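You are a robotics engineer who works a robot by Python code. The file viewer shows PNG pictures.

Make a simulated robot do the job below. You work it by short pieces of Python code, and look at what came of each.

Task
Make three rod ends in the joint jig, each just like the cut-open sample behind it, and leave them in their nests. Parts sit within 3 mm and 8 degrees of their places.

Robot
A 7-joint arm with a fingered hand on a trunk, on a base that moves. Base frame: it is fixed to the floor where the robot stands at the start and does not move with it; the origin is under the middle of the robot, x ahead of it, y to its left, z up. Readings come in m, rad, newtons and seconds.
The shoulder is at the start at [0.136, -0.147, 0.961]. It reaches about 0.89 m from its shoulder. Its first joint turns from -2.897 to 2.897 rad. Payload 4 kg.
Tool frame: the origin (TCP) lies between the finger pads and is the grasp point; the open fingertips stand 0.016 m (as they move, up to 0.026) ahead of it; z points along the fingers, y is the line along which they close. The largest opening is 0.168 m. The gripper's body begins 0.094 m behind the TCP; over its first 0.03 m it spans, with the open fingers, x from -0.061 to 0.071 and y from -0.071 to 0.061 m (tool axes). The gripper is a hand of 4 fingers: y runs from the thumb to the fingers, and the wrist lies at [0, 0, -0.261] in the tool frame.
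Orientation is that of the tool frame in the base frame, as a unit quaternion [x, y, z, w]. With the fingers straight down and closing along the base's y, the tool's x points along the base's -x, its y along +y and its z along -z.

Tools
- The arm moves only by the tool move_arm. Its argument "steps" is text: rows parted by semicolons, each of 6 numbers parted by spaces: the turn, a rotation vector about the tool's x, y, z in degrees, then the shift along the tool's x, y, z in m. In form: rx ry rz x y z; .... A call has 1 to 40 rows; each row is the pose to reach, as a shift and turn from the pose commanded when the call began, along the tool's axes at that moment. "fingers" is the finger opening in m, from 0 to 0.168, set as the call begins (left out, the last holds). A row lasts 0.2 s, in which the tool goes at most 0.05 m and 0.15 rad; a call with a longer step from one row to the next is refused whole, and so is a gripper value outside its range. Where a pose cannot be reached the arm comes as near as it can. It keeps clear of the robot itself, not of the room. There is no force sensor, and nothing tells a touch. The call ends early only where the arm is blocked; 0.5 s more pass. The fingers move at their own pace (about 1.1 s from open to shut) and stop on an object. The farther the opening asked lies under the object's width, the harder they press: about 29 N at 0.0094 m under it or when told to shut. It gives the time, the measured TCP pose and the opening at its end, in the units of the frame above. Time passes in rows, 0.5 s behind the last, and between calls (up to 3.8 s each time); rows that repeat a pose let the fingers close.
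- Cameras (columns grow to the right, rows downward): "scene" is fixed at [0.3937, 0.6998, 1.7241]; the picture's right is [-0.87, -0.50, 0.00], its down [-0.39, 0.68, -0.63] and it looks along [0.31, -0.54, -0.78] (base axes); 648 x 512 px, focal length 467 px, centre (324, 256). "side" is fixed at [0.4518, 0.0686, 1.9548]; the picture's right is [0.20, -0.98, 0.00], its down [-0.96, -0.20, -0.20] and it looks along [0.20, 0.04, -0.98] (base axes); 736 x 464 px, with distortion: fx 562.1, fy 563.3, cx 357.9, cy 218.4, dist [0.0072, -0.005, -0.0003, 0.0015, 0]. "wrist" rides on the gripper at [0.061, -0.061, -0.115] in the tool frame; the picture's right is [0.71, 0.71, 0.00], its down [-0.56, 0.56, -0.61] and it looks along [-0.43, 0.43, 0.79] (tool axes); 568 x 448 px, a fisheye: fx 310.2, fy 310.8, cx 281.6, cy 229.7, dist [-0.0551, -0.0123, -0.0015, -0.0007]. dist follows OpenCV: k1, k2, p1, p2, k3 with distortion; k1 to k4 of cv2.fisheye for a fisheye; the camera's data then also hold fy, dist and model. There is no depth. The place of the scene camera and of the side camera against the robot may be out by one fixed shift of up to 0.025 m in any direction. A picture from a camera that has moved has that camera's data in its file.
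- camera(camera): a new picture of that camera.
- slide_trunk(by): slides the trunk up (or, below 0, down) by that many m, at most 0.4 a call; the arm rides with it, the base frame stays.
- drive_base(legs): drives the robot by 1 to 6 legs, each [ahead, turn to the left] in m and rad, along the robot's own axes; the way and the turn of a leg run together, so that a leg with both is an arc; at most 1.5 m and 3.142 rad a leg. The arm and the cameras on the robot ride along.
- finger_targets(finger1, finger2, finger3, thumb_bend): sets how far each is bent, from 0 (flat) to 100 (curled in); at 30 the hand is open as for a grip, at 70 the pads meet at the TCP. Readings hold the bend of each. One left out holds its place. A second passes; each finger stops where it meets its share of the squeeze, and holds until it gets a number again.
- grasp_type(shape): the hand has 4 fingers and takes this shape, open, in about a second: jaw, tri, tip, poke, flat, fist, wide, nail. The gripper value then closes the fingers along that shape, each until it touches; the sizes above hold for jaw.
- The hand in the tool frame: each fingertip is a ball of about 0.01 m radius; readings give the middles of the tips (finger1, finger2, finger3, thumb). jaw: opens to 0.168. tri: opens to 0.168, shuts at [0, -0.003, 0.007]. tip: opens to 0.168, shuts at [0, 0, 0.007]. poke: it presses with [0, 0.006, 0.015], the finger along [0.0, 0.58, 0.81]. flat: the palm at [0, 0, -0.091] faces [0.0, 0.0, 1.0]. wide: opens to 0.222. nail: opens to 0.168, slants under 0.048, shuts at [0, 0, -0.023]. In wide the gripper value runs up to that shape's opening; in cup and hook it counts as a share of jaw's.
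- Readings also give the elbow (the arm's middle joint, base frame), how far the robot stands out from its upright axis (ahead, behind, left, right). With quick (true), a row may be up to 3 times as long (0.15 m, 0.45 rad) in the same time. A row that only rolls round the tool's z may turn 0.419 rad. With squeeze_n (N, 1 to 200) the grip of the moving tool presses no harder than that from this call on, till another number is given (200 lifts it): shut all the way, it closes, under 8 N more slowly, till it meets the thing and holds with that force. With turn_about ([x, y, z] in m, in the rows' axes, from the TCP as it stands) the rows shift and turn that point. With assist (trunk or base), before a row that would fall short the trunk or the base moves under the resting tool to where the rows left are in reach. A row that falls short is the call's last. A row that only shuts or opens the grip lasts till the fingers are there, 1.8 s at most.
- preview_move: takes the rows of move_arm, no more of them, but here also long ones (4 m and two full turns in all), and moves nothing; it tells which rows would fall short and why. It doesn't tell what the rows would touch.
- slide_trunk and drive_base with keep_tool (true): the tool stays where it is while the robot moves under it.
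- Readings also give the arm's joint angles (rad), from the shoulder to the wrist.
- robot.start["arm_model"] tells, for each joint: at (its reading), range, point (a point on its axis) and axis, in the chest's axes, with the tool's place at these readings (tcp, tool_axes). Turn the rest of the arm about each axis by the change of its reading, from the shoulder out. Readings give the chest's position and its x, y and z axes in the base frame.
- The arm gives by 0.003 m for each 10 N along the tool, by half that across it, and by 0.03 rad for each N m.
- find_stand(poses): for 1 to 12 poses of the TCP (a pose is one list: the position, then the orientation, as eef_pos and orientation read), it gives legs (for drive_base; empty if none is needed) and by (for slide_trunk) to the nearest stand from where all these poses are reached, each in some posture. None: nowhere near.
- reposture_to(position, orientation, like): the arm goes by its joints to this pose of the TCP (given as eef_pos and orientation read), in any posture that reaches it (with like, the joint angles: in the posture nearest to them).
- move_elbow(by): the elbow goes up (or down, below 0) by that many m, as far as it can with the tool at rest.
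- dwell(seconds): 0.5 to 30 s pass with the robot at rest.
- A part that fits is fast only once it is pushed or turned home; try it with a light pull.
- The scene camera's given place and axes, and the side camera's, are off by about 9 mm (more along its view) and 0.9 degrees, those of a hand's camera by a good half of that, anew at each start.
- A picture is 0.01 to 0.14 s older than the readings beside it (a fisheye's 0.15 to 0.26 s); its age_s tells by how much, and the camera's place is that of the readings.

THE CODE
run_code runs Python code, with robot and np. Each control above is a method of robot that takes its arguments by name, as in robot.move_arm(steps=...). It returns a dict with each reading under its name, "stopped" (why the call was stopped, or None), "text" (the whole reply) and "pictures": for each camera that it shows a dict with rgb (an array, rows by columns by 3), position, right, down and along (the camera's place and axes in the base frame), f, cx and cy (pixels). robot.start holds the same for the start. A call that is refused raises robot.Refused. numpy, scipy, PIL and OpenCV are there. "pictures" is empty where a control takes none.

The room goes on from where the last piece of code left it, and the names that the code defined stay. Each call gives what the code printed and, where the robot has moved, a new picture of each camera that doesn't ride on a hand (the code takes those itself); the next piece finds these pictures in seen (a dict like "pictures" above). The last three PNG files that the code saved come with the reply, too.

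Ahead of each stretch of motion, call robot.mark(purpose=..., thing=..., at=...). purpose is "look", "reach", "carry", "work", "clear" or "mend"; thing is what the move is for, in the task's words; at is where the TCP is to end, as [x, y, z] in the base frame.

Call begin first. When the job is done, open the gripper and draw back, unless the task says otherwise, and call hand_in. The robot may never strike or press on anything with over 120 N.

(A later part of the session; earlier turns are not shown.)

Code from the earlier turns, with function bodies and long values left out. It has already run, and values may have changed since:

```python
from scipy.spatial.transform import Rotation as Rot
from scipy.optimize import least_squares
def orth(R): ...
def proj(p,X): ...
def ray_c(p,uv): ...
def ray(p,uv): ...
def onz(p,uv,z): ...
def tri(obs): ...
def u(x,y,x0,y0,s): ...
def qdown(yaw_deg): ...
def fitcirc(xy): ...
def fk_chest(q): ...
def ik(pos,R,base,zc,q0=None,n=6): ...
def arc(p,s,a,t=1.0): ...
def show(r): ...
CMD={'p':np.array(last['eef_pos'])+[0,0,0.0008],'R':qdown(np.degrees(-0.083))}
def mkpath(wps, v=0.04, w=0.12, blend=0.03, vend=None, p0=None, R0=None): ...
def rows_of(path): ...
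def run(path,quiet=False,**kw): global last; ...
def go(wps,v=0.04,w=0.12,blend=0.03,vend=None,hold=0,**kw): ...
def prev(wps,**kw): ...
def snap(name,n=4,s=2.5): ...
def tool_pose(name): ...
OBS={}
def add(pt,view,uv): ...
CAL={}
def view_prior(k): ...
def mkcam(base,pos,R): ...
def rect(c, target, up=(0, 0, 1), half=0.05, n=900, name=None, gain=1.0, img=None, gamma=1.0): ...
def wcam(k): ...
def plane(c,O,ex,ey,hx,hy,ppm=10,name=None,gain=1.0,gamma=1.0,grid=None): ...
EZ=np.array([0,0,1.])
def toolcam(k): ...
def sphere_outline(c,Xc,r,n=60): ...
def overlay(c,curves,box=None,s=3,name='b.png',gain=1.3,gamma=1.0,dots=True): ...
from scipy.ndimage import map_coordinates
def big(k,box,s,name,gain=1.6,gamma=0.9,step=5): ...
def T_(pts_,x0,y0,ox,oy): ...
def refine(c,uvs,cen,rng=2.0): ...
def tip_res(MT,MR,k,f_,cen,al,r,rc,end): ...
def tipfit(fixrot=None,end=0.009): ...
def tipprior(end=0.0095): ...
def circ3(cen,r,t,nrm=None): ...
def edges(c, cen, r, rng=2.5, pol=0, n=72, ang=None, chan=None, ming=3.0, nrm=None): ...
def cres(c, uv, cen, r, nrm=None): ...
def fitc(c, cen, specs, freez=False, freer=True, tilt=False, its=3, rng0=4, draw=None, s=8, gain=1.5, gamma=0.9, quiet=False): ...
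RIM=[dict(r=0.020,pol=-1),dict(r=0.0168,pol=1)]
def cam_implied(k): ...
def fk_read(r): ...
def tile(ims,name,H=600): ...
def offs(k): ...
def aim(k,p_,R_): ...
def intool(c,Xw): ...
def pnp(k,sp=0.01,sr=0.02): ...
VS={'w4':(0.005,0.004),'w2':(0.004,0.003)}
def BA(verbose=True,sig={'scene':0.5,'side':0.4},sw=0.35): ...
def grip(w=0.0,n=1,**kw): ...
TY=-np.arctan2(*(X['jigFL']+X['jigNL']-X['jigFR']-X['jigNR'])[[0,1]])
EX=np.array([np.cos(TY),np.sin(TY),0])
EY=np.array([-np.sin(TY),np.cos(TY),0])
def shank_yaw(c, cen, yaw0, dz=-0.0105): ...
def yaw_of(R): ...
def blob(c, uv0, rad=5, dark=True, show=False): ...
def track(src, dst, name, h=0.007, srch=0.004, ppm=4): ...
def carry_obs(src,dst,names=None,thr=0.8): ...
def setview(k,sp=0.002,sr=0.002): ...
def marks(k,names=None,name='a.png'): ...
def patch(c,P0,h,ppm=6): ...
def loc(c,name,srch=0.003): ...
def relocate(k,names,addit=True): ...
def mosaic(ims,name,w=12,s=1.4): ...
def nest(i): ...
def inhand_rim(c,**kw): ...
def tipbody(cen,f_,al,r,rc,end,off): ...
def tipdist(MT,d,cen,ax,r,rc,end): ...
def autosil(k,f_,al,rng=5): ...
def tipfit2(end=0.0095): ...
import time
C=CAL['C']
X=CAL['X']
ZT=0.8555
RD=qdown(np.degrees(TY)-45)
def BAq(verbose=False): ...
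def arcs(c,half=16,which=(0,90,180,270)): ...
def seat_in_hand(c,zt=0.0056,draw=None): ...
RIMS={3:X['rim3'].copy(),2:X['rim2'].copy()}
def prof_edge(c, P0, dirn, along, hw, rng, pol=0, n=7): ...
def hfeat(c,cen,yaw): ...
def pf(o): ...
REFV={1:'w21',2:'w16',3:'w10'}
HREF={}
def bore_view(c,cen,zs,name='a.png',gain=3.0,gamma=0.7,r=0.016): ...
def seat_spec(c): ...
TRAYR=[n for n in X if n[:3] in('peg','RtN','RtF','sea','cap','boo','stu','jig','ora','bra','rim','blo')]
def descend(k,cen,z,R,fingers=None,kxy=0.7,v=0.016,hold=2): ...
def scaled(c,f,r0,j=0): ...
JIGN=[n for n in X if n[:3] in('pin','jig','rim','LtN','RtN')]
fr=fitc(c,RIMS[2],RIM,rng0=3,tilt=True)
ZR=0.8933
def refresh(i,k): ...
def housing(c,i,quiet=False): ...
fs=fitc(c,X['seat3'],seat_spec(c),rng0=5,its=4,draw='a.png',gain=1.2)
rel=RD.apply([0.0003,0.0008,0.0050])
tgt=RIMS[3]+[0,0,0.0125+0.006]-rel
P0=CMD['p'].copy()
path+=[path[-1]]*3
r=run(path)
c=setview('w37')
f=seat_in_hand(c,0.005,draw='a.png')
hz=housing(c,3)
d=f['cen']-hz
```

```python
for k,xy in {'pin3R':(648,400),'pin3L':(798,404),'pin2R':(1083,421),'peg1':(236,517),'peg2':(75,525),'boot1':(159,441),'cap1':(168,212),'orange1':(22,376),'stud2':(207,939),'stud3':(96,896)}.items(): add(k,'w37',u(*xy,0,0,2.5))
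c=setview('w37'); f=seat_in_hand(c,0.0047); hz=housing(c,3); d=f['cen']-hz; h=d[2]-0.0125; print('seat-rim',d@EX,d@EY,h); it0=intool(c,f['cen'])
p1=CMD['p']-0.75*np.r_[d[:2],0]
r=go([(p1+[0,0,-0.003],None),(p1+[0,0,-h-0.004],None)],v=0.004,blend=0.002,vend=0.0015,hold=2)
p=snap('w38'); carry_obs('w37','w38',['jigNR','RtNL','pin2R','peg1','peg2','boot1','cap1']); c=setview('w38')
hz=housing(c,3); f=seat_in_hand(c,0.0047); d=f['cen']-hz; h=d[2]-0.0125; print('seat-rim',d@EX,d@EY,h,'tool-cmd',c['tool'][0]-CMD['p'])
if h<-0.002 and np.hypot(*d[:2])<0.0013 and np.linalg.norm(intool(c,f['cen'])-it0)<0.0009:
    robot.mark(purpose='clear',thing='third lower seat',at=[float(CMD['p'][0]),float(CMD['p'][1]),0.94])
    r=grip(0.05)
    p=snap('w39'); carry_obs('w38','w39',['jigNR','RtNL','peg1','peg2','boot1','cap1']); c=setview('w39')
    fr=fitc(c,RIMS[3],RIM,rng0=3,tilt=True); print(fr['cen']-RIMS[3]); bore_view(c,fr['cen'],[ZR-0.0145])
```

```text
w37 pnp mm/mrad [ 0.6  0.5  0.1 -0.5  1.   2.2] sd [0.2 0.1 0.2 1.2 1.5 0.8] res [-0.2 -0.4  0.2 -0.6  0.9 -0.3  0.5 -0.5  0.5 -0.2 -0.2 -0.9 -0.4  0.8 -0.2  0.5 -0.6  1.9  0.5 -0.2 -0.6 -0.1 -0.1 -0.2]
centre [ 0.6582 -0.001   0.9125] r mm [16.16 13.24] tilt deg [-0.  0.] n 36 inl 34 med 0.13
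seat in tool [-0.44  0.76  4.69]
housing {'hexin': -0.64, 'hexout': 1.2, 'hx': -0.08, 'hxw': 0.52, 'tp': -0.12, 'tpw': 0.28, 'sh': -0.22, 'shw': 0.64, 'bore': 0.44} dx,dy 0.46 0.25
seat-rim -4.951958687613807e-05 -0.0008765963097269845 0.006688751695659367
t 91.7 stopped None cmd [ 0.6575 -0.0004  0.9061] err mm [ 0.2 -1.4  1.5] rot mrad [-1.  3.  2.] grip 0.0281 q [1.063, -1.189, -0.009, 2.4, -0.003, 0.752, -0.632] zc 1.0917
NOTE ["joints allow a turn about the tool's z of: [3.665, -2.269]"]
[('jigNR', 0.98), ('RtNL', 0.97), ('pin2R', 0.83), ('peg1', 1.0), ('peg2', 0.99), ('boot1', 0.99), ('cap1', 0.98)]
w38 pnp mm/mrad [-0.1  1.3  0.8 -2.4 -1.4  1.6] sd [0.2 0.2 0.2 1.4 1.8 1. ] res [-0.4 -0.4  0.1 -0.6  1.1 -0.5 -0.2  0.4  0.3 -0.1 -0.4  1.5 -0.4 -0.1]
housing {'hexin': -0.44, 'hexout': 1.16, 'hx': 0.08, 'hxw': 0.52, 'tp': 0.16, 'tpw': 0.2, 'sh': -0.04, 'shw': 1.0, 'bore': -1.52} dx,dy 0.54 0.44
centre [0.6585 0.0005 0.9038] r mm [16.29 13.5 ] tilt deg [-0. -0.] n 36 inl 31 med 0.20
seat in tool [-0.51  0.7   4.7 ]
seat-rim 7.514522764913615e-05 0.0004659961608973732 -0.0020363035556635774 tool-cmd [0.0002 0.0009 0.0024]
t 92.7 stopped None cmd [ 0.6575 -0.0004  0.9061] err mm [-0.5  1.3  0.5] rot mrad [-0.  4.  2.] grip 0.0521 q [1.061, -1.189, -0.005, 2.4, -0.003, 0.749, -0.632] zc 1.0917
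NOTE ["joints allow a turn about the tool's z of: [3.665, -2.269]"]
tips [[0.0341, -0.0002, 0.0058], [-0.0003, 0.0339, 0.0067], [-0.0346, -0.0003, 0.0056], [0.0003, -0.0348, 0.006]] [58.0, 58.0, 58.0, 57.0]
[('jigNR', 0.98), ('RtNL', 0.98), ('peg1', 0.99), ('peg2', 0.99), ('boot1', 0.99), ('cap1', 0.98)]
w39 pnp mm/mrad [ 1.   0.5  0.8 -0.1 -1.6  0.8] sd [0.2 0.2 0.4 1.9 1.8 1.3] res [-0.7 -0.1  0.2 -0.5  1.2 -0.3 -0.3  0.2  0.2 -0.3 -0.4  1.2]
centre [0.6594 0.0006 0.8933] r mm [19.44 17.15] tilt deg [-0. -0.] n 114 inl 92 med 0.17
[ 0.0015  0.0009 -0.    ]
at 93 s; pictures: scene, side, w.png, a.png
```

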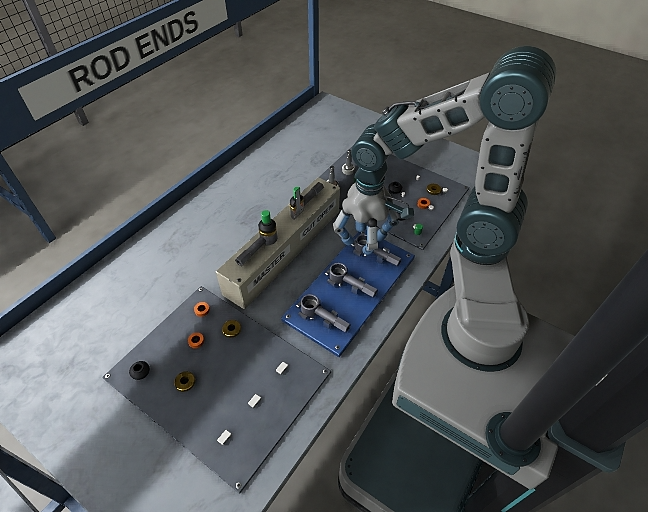

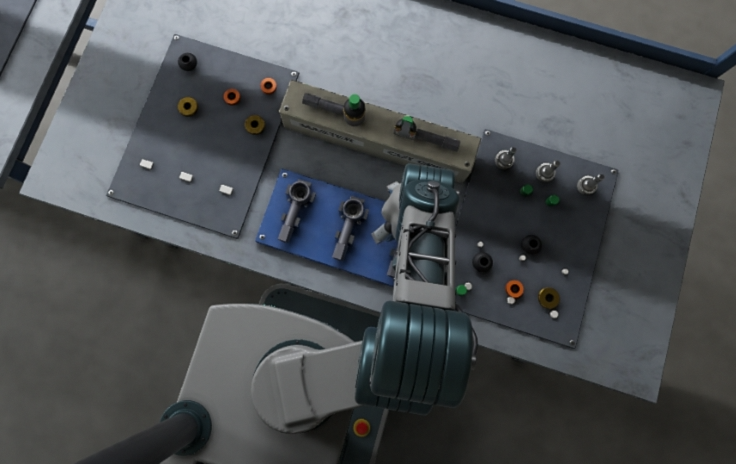

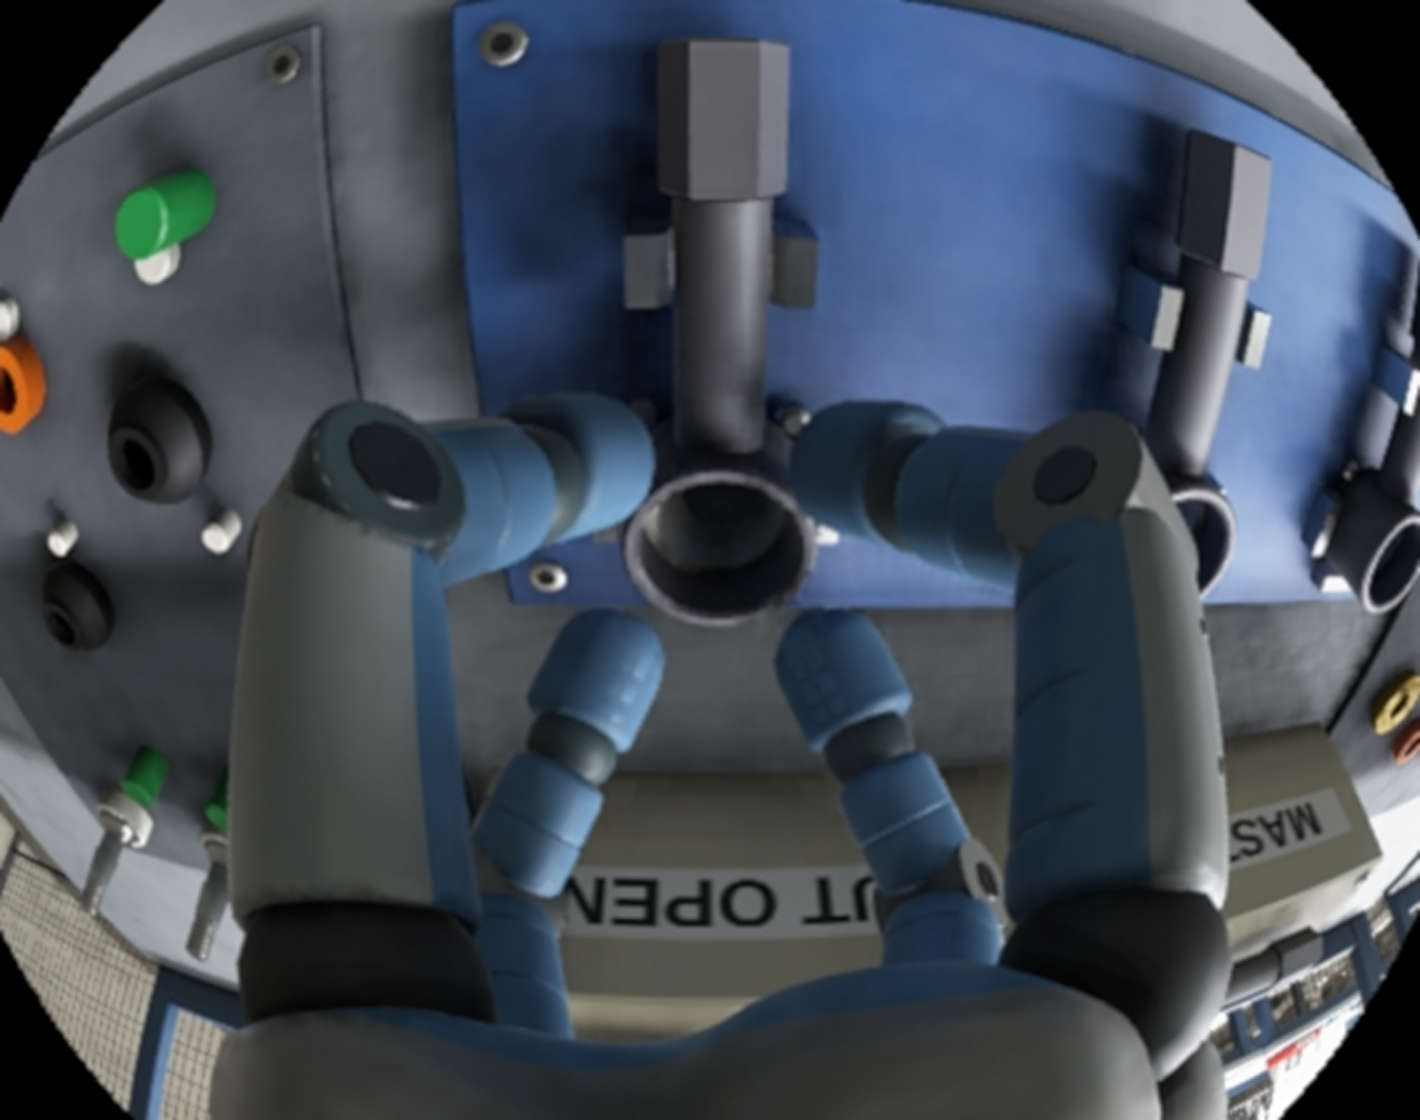

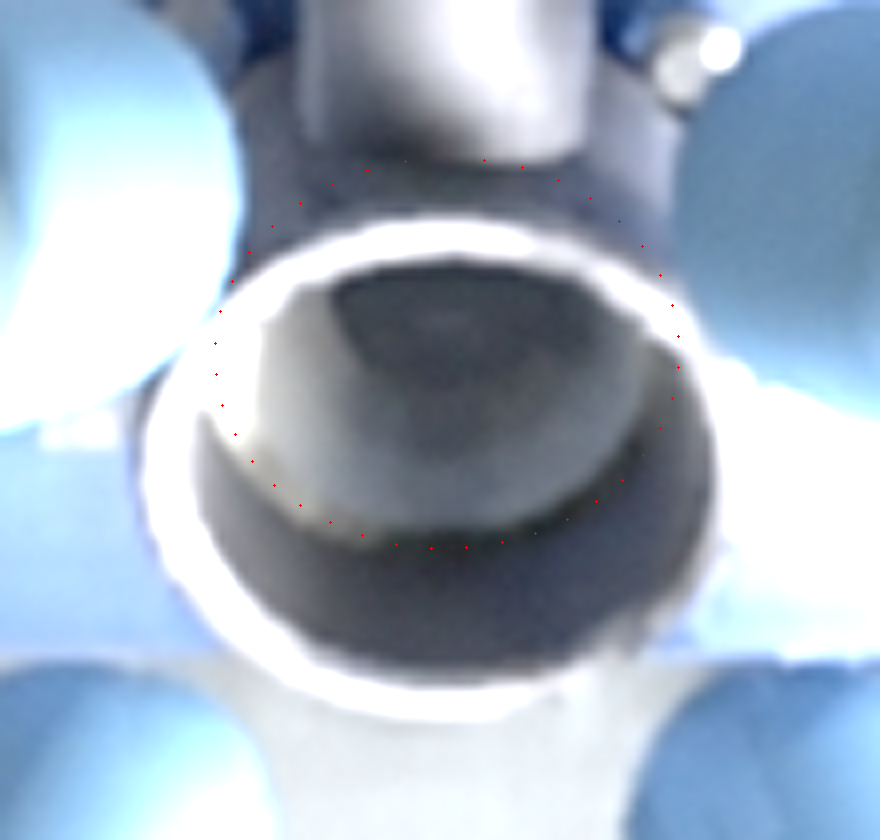

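```python
add('jigFR','w39',u(547,577,0,0,2.5))
for k in ('w37','w38','w39'): OBS['boot1'].pop(k,None); OBS['orange1'].pop(k,None)
for n in ('rim1','rim2','rim3'): pass
t0=time.time(); BAq(('stud','cap','rim','boot','ora','bra')); print(time.time()-t0)
refresh(1,'w27'); refresh(2,'w33'); refresh(3,'w39')
tgt=np.r_[X['stud1'][:2],0.96]
robot.mark(purpose='reach',thing='first ball stud',at=[float(tgt[0]),float(tgt[1]),0.921])
r=go([(CMD['p']+[0,0,0.04],None),(np.array([0.72,-0.14,0.975]),RD),(tgt+[-0.015,0,0.014],RD),(tgt,RD)],blend=0.03,vend=0.005,hold=2,fingers=0.042)
p=snap('w40'); c=wcam('w40'); marks('w40',names=TRAYR,name='w.png')
big('w40',(240,120,340,240),9,'a.png',gain=1.3);
```

```text
mount [ 1.4 -6.4  0.9 10.   1.6 -4.8] sd [0.4 0.5 0.9 1.1 0.9 1. ]
w37 10 rms 0.35 max 0.55 peg1 [0.4 0.2 0.1 0.2 1.3 1.6]
w38 6 rms 0.21 max 0.35 peg1 [-0.2  0.9  0.6 -0.3 -0.6  1. ]
w39 6 rms 0.35 max 0.53 peg1 [ 0.8 -0.3 -0.3 -0.7 -1.   0.1]
cap1 [ 0.5616 -0.1236  0.878 ] [0.7 0.6 1. ]
orange1 [ 0.5859 -0.2238  0.8665] [0.8 0.7 1.1]
stud3 [ 0.818  -0.3334  0.9272] [0.9 0.9 1.1]
stud2 [ 0.8271 -0.249   0.9275] [0.9 0.9 1.1]
stud1 [ 0.8354 -0.1654  0.9274] [0.8 0.7 1.1]
boot1 [ 0.6236 -0.1561  0.8749] [0.7 0.6 1. ]
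boot2 [ 0.6772 -0.2434  0.8746] [0.7 0.7 1. ]
brassL2 [0.8055 0.3417 0.8653] [0.9 0.7 1.1]
brassL1 [0.814  0.4848 0.8653] [1.  1.  1.1]
boot3 [0.9092 0.5106 0.875 ] [1.2 0.9 1.1]
brass1 [ 0.5818 -0.2911  0.8653] [0.8 0.9 1.1]
cap2 [ 0.7811 -0.2146  0.8781] [0.8 0.7 1. ]
cap3 [ 0.7712 -0.2702  0.8781] [0.9 0.8 1.1]
rim3 [ 0.6581 -0.0002  0.8926] [0.6 0.5 1. ]
rim2 [0.6696 0.1086 0.8928] [0.7 0.5 1. ]
13.855962038040161
centre [0.6824 0.2175 0.8933] r mm [19.29 17.06] tilt deg [-0.  0.] n 114 inl 100 med 0.18
1 {'hexin': -1.4, 'hexout': 0.36, 'hx': 0.02, 'hxw': 0.48, 'tp': -0.04, 'tpw': 0.28, 'sh': -0.54, 'shw': 0.56, 'bore': -0.24}
centre [0.6699 0.1092 0.8933] r mm [19.39 17.  ] tilt deg [-0.  0.] n 116 inl 94 med 0.19
2 {'hexin': -1.56, 'hexout': 0.24, 'hx': -1.14, 'hxw': 0.48, 'tp': -1.18, 'tpw': 0.24, 'sh': -1.1, 'shw': 0.4, 'bore': -0.12}
centre [ 0.6584 -0.0001  0.8933] r mm [19.26 17.  ] tilt deg [-0. -0.] n 112 inl 92 med 0.15
3 {'hexin': -1.28, 'hexout': 0.52, 'hx': -0.74, 'hxw': 0.48, 'tp': -0.74, 'tpw': 0.32, 'sh': -0.8, 'shw': 0.76, 'bore': -0.2}
t 96.0 stopped None cmd [ 0.8354 -0.1654  0.96  ] err mm [-0.6 -0.3 -0.4] rot mrad [2. 4. 2.] grip 0.0413 q [0.962, -0.674, 0.555, 1.398, -0.002, 1.19, -1.045] zc 1.0914
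NOTE ["joints allow a turn about the tool's z of: [4.189, -1.92]"]
Traceback (most recent call last):
  File "code62", line 10, in <module>
    p=snap('w40'); c=wcam('w40'); marks('w40',names=TRAYR,name='w.png')
                                  ~~~~~^^^^^^^^^^^^^^^^^^^^^^^^^^^^^^^^
  File "code36", line 13, in marks
    q=(proj(c,CAL['X'][n])[0]+.5)*2.5-.5; cv2.circle(im,(int(q[0]),int(q[1])),2,(255,0,0),-1); cv2.putText(im,n,(int(q[0])+10,int(q[1])-10),0,0.45,(255,255,0),1)
              ~~~~~~~~^^^
KeyError: 'rim1'
at 96 s; pictures: scene, side, w.png
```

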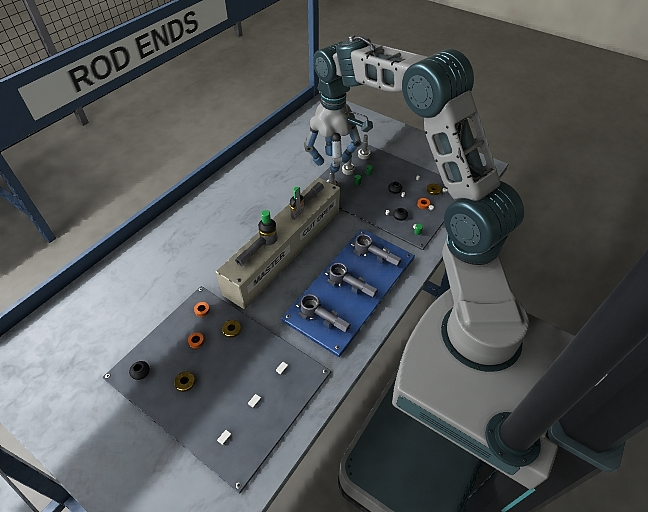

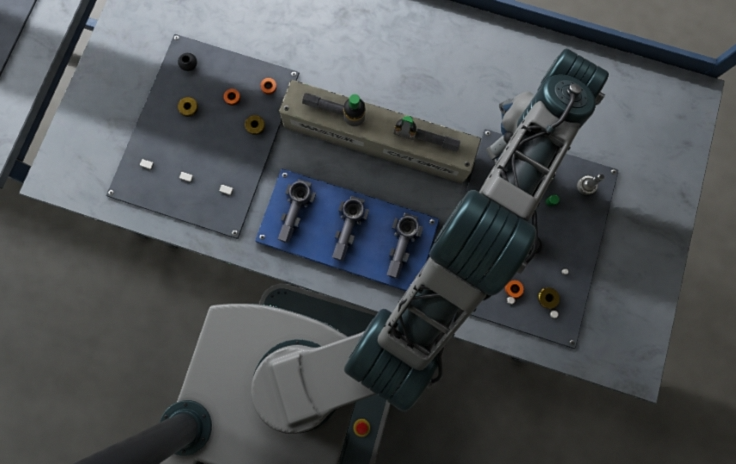

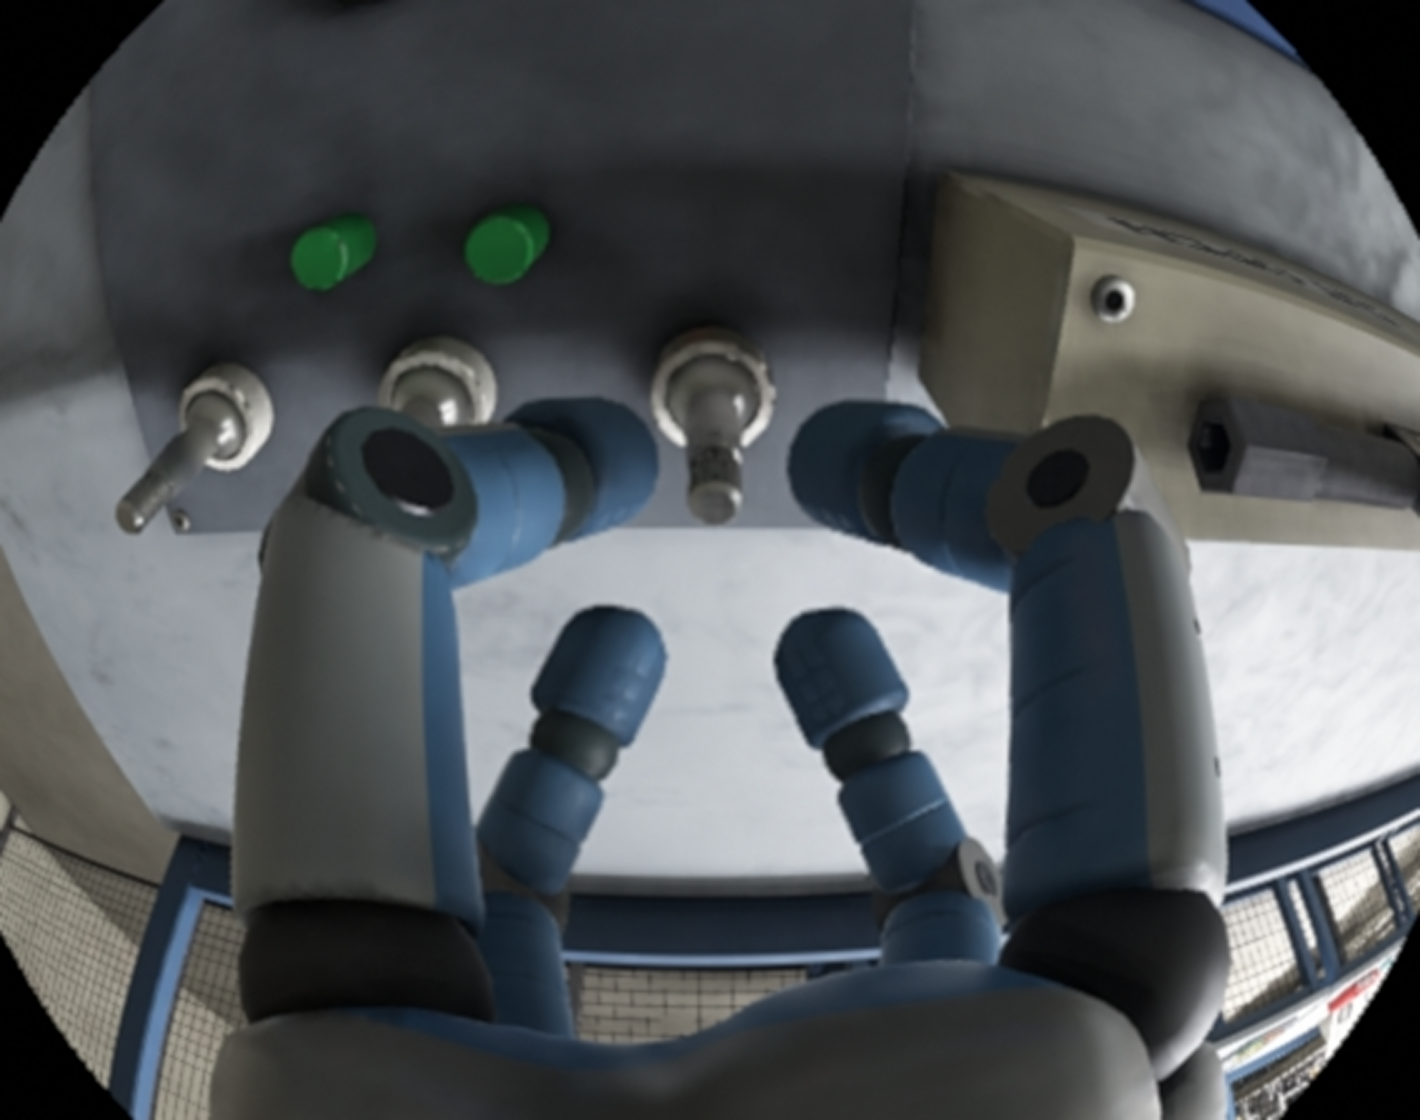

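```python
TRAYR=[n for n in TRAYR if n!='rim1']; JIGN=[n for n in JIGN if n!='rim1']
CAP=[dict(r=0.0085,pol=-1,chan=(-.5,1,-.5))]
for k,xy in {'cap2':(497,250),'cap3':(317,258),'blockR':(1114,300),'stud3':(130,518),'stud1':(714,503),'RtFR':(181,520)}.items(): add(k,'w40',u(*xy,0,0,2.5))
VS['w40']=(0.002,0.002); BAq(('stud','cap')); c=C['w40']
ft=fitc(c,X['stud1'],[dict(r=0.0058,pol=0,ang=[(-100,90)])],rng0=2,draw='',s=14,gain=1.3)
fc=fitc(c,np.r_[X['stud1'][:2],ZT+0.014],[dict(r=0.0175,pol=-1,ang=[(30,110),(-120,-40)])],rng0=3,draw='',s=8,gain=1.3)
tile([ft['im'],fc['im']],'a.png',700)
plane(C['w30'] if 'w30' in C else wcam('w30'),X['stud1']-[0,0,0.036],-Rot.from_euler('z',-21,degrees=True).apply(EY),EZ,0.03,0.045,ppm=10,gain=1.6,grid=0.005,name='b.png');
```

```text
mount [ 1.5 -6.4  0.9  9.5  1.5 -4.8] sd [0.4 0.5 0.9 1.1 0.9 1. ]
w38 6 rms 0.23 max 0.36 peg1 [-0.2  0.8  0.6 -0.4 -0.7  0.9]
w39 6 rms 0.35 max 0.53 peg1 [ 0.8 -0.3 -0.2 -0.8 -1.1 -0. ]
w40 6 rms 0.58 max 1.34 cap2 [ 0.5  1.1 -1.3 -0.4 -0.7  1.2]
cap1 [ 0.5616 -0.1237  0.8778] [0.7 0.6 1. ]
stud3 [ 0.8178 -0.3332  0.9274] [0.9 0.9 1. ]
stud2 [ 0.827  -0.249   0.9276] [0.9 0.9 1.1]
stud1 [ 0.8351 -0.1654  0.9276] [0.8 0.7 1. ]
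cap2 [ 0.7816 -0.2154  0.8777] [0.8 0.7 1. ]
cap3 [ 0.7713 -0.2698  0.8778] [0.8 0.8 1. ]
centre [ 0.8359 -0.1658  0.9276] r mm [5.06] tilt deg [ 0. -0.] n 34 inl 28 med 0.17
centre [ 0.8363 -0.1653  0.8695] r mm [17.55] tilt deg [ 0. -0.] n 32 inl 25 med 0.14
at 96 s; pictures: a.png, b.png
```

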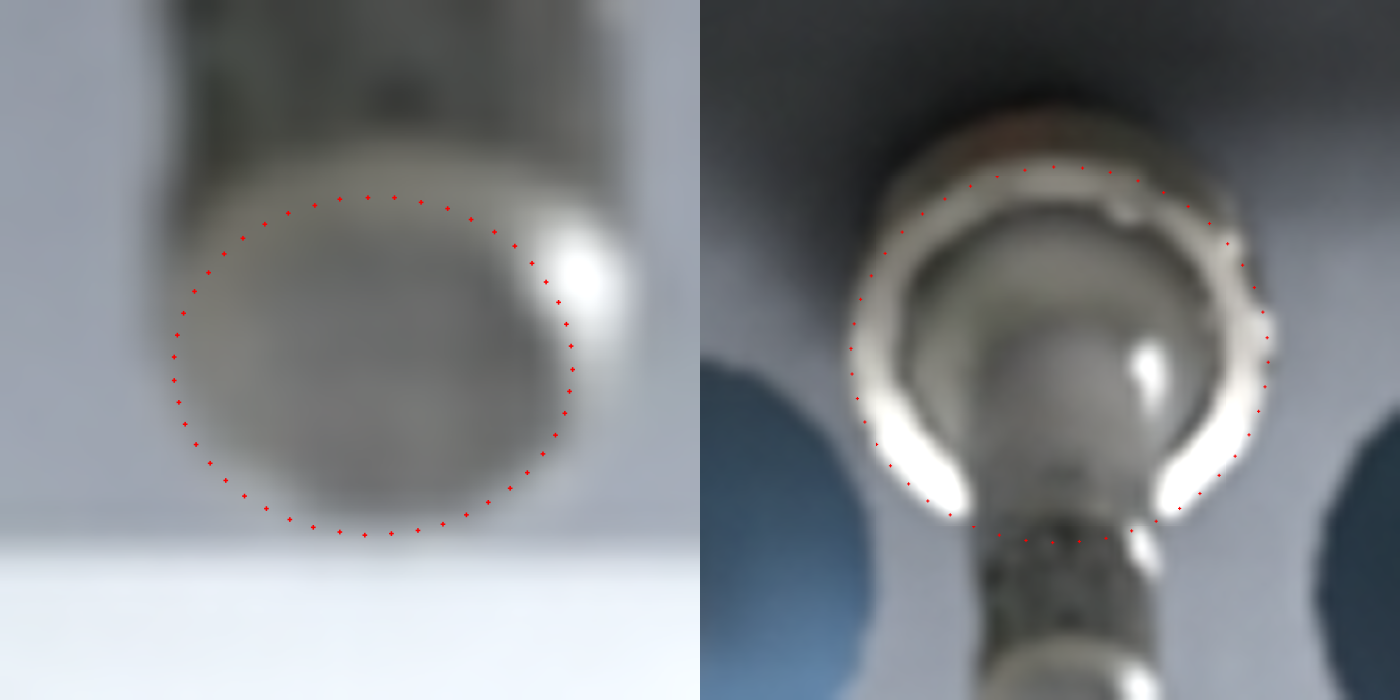

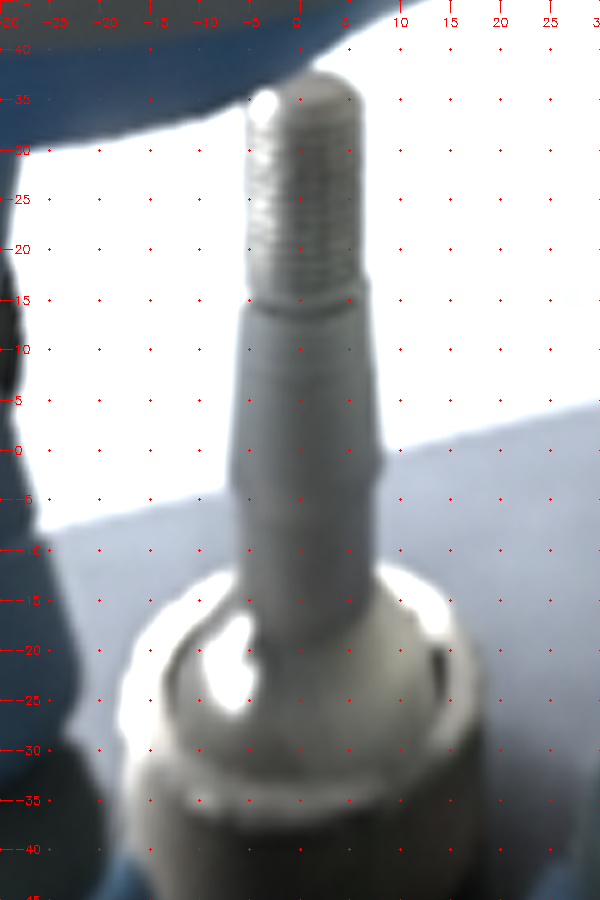

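```python
sc_=np.array([0.8356,-0.1654,0.9276])
r=descend('w40',sc_,0.922,RD,fingers=0.034)
p=snap('w41'); c=wcam('w41')
def stud_top(c,g,draw=None):
    y=np.degrees(yaw_of(c['tool'][1]))+45
    f=fitc(c,g-[0,0,0.0008],[dict(r=0.0058,pol=0,ang=[(y-100,y+100)])],rng0=4,its=4,freer=False,draw=draw,s=14,gain=1.3); print('stud top in tool',(intool(c,f['cen'])*1000).round(1)); return f['cen']+[0,0,0.0008]
tp=stud_top(c,sc_,'a.png'); it=intool(c,tp)
if np.hypot(*it[:2])<0.002:
    r=grip(0.0,n=2,squeeze_n=15)
    p=snap('w42'); c=wcam('w42')
```

```text
t 97.5 stopped None cmd [ 0.8356 -0.1663  0.922 ] err mm [ 1.7 -0.3 -0.8] rot mrad [-0.  4.  2.] grip 0.0331 q [0.965, -0.677, 0.616, 1.44, -0.002, 1.089, -1.045] zc 1.0914
NOTE ["joints allow a turn about the tool's z of: [4.189, -1.92]"]
centre [ 0.836  -0.166   0.9268] r mm [5.8] tilt deg [0. 0.] n 40 inl 35 med 0.19
stud top in tool [ 1.2 -0.4 -5.5]
t 99.3 stopped None cmd [ 0.8356 -0.1663  0.922 ] err mm [ 1.6 -0.2 -0.9] rot mrad [-0.  4.  2.] grip 0.0043 q [0.965, -0.677, 0.616, 1.44, -0.002, 1.089, -1.045] zc 1.0913
NOTE ["joints allow a turn about the tool's z of: [4.189, -1.92]"]
tips [[0.0153, 0.0006, 0.0071], [0.0006, 0.015, 0.0078], [-0.0114, 0.0, 0.0051], [0.0, -0.0101, 0.0076]] [68.0, 67.0, 70.0, 70.0]
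at 99 s; pictures: scene, side, a.png, w.png
```

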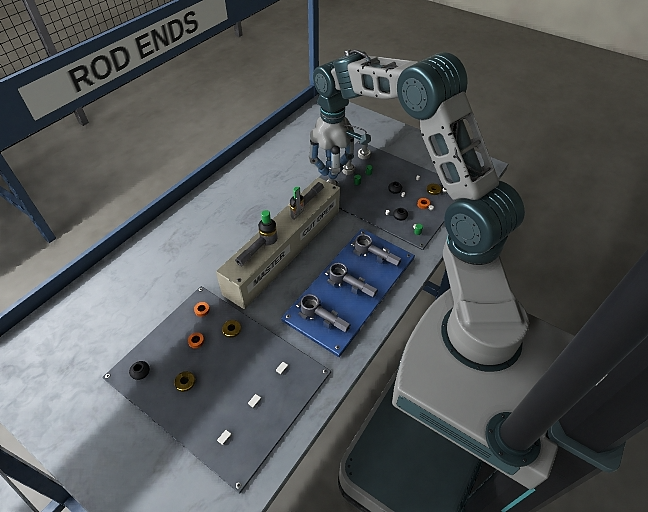

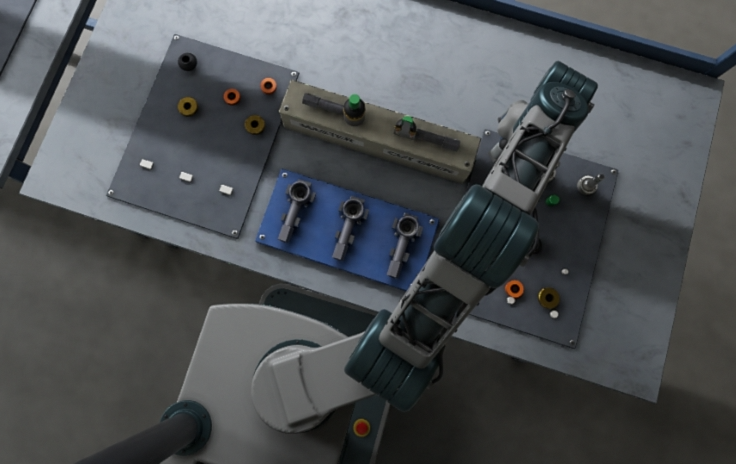

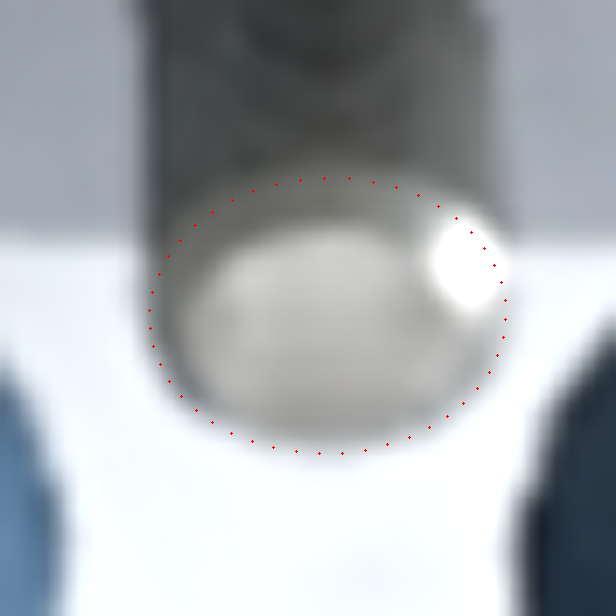

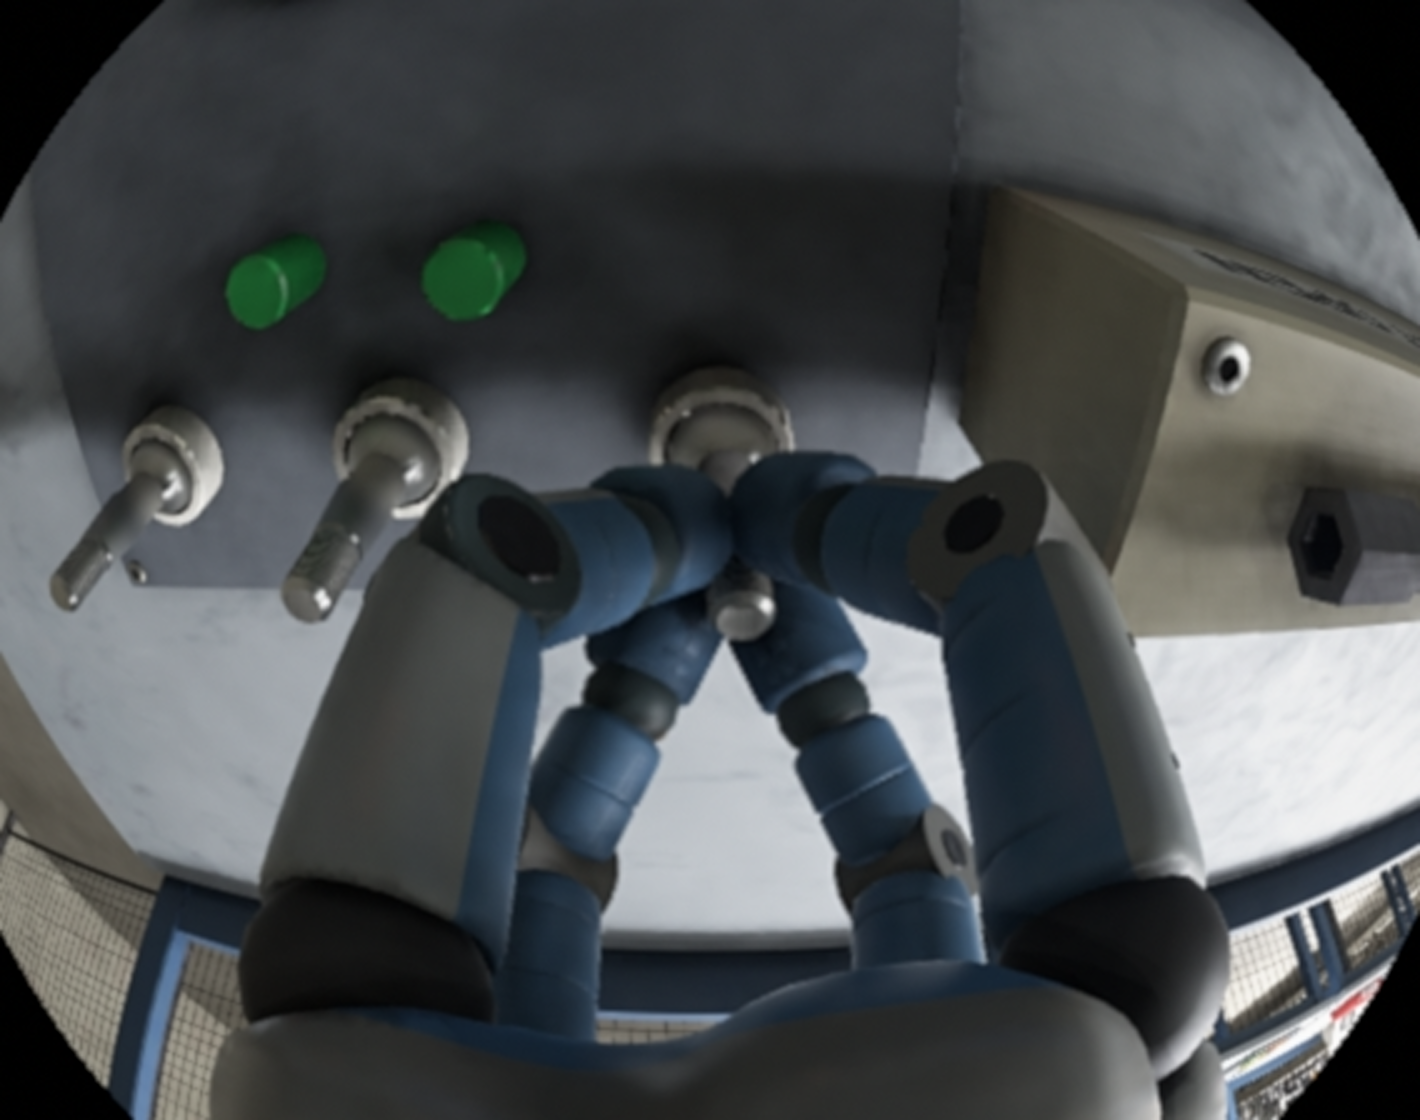

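```python
robot.mark(purpose='carry',thing='first ball stud',at=[float(x) for x in RIMS[1]+[0,0,0.043]])
r=go([(CMD['p']+[0,0,0.04],None)],v=0.015,vend=0.006,hold=2); print(r['fingertips'])
p=snap('w43'); c=wcam('w43')
big('w43',(240,140,340,270),8,'a.png',gain=1.8);
```

```text
t 101.2 stopped None cmd [ 0.8356 -0.1663  0.962 ] err mm [ 1.7  1.6 -0.8] rot mrad [-0.  4.  2.] grip 0.0035 q [0.944, -0.653, 0.555, 1.395, -0.002, 1.196, -1.049] zc 1.0914
NOTE ["joints allow a turn about the tool's z of: [4.189, -1.92]"]
[[0.0142, 0.0002, 0.007], [0.0006, 0.015, 0.0078], [-0.0104, -0.0003, 0.0056], [0.0, -0.0101, 0.0076]]
at 101 s; pictures: scene, side, w.png, a.png
```

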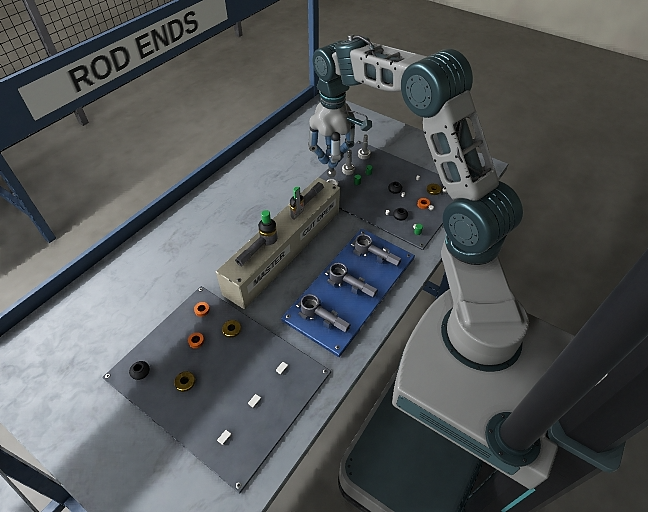

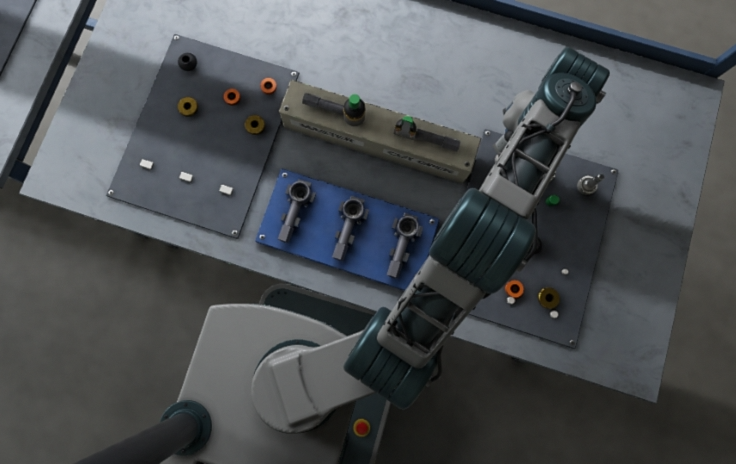

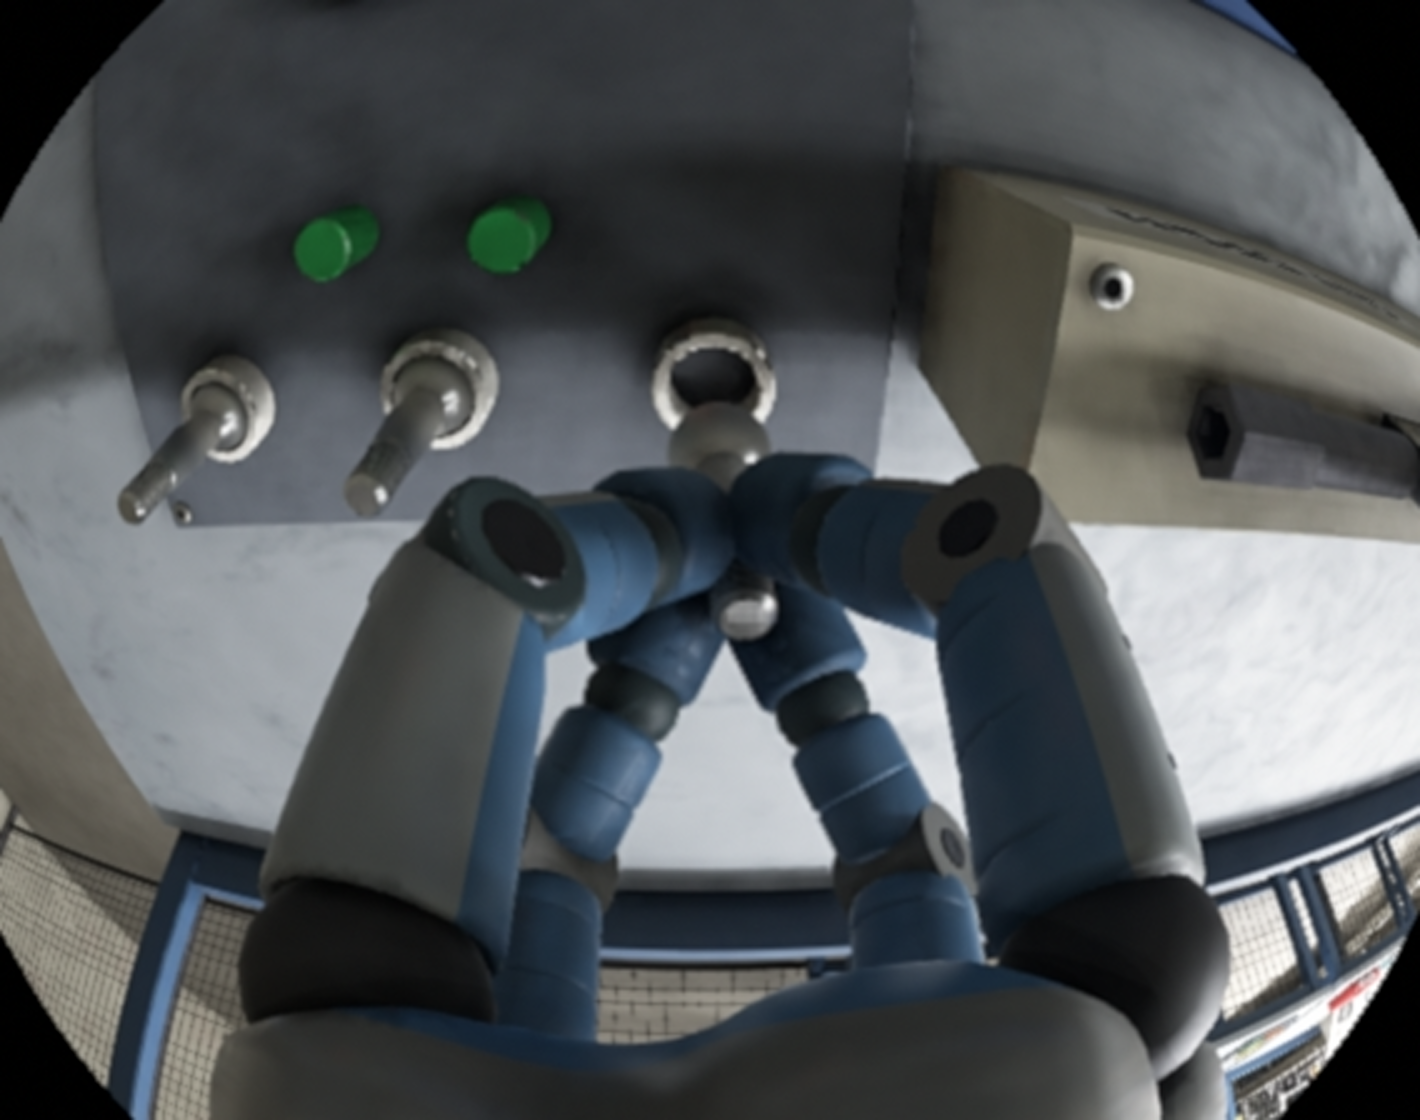

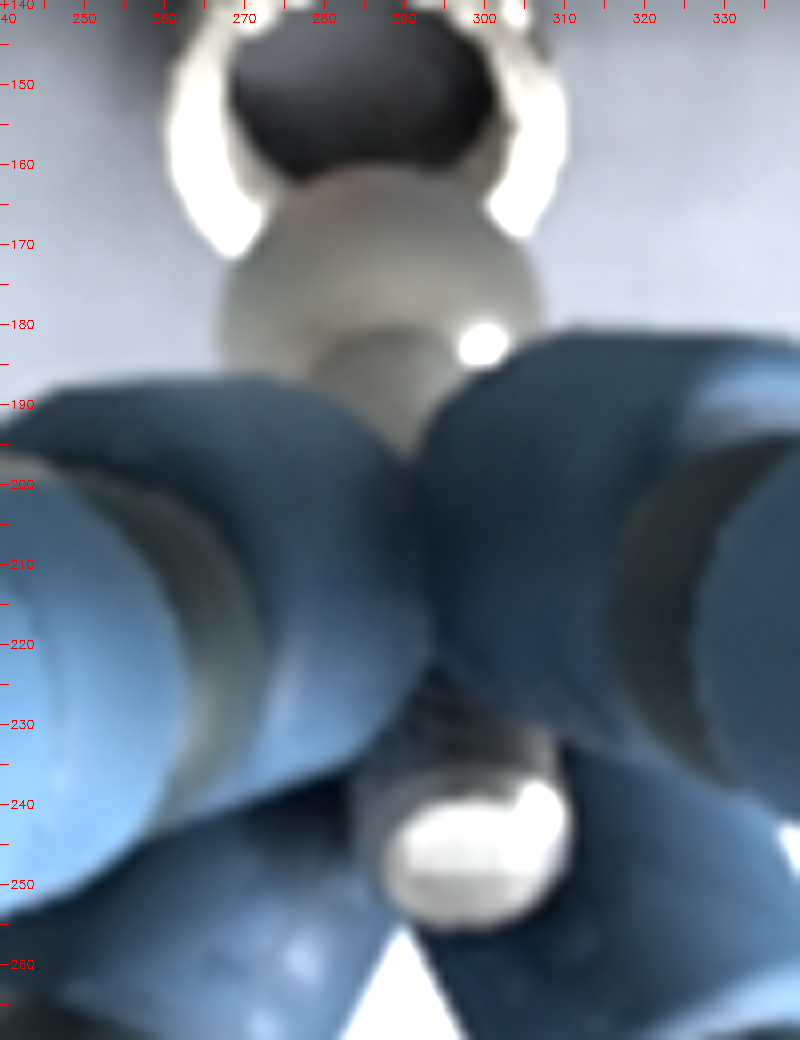

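```python
def ball_uv(c,uv0,r0=20.4,a0=-165,a1=-15):
    uv0=np.array(uv0,float); im=c['rgbf']
    for it in range(3):
        pts_=[]
        for a in np.radians(np.arange(a0-12,a1+13,6)):
            n=np.array([np.cos(a),np.sin(a)]); s=np.arange(r0-3.5,r0+3.5,0.05); Q=uv0+np.outer(s,n)
            pr=np.stack([map_coordinates(im[...,k],[Q[:,1],Q[:,0]],order=3) for k in range(3)],1)
            g=np.linalg.norm(np.gradient(pr,axis=0),axis=1); j=g.argmax()
            if 3<j<len(s)-4: pts_.append(Q[j])
        pts_=np.array(pts_); so=least_squares(lambda x:np.r_[np.linalg.norm(pts_-x[:2],axis=1)-x[2],(x[2]-20.4)*3],np.r_[uv0,r0],loss='cauchy',f_scale=0.3); uv0=so.x[:2]; r0=so.x[2]
    print('ball',uv0.round(2),round(r0,2),len(pts_),(np.abs(so.fun)<0.5).sum()); return uv0
def stud_in_tool(k,ztop,uvb=(287.4,180.5),uvt=(298.3,247.3)):
    ct=toolcam(k); b=ball_uv(ct,uvb)
    B=onz(ct,b,ztop+0.0625)[0]; T=onz(ct,uvt,ztop)[0]
    print('ball',(B*1000).round(1),'top',(T*1000).round(1),'lean deg',np.degrees(np.arctan2((T-B)[:2],0.0625)).round(1)); return B,T
B,T=stud_in_tool('w43',-0.0063)
def upright(B,T,R0):
    a=R0.apply((T-B)/np.linalg.norm(T-B)); v=np.cross(a,EZ); return Rot.from_rotvec(v/max(np.linalg.norm(v),1e-9)*np.arcsin(np.linalg.norm(v)))*R0
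Rs=upright(B,T,RD)
tgt=RIMS[1]+[0,0,0.0105+0.006]-Rs.apply(B); print(tgt)
r=go([(np.array([0.80,-0.168,0.985]),None),(np.array([0.70,-0.14,0.99]),Rs),(np.array([0.665,-0.02,0.99]),Rs),(tgt+[0,-0.01,0.022],Rs),(tgt,Rs)],v=0.035,blend=0.03,vend=0.005,hold=3); print(r['fingertips'])
p=snap('w44'); c=wcam('w44'); marks('w44',names=JIGN,name='w.png'); big('w44',(240,130,340,270),8,'a.png',gain=1.8);
```

```text
ball [287.25 180.65] 20.39 30 30
ball [-0.2  0.5 56.2] top [ 2.3  3.9 -6.3] lean deg [2.4 3.2]
[0.681  0.2137 0.9659]
t 106.4 stopped None cmd [0.681  0.2137 0.9659] err mm [-0.7  0.3 -0.7] rot mrad [-3. -2.  1.] grip 0.0045 q [0.586, -1.297, -0.108, 2.271, -0.072, 0.927, 0.012] zc 1.0915
NOTE ["joints allow a turn about the tool's z of: [2.967, -2.967]"]
[[0.0142, 0.0002, 0.007], [0.0006, 0.015, 0.0078], [-0.011, -0.0002, 0.0063], [0.0003, -0.0103, 0.0067]]
at 106 s; pictures: scene, side, w.png, a.png
```

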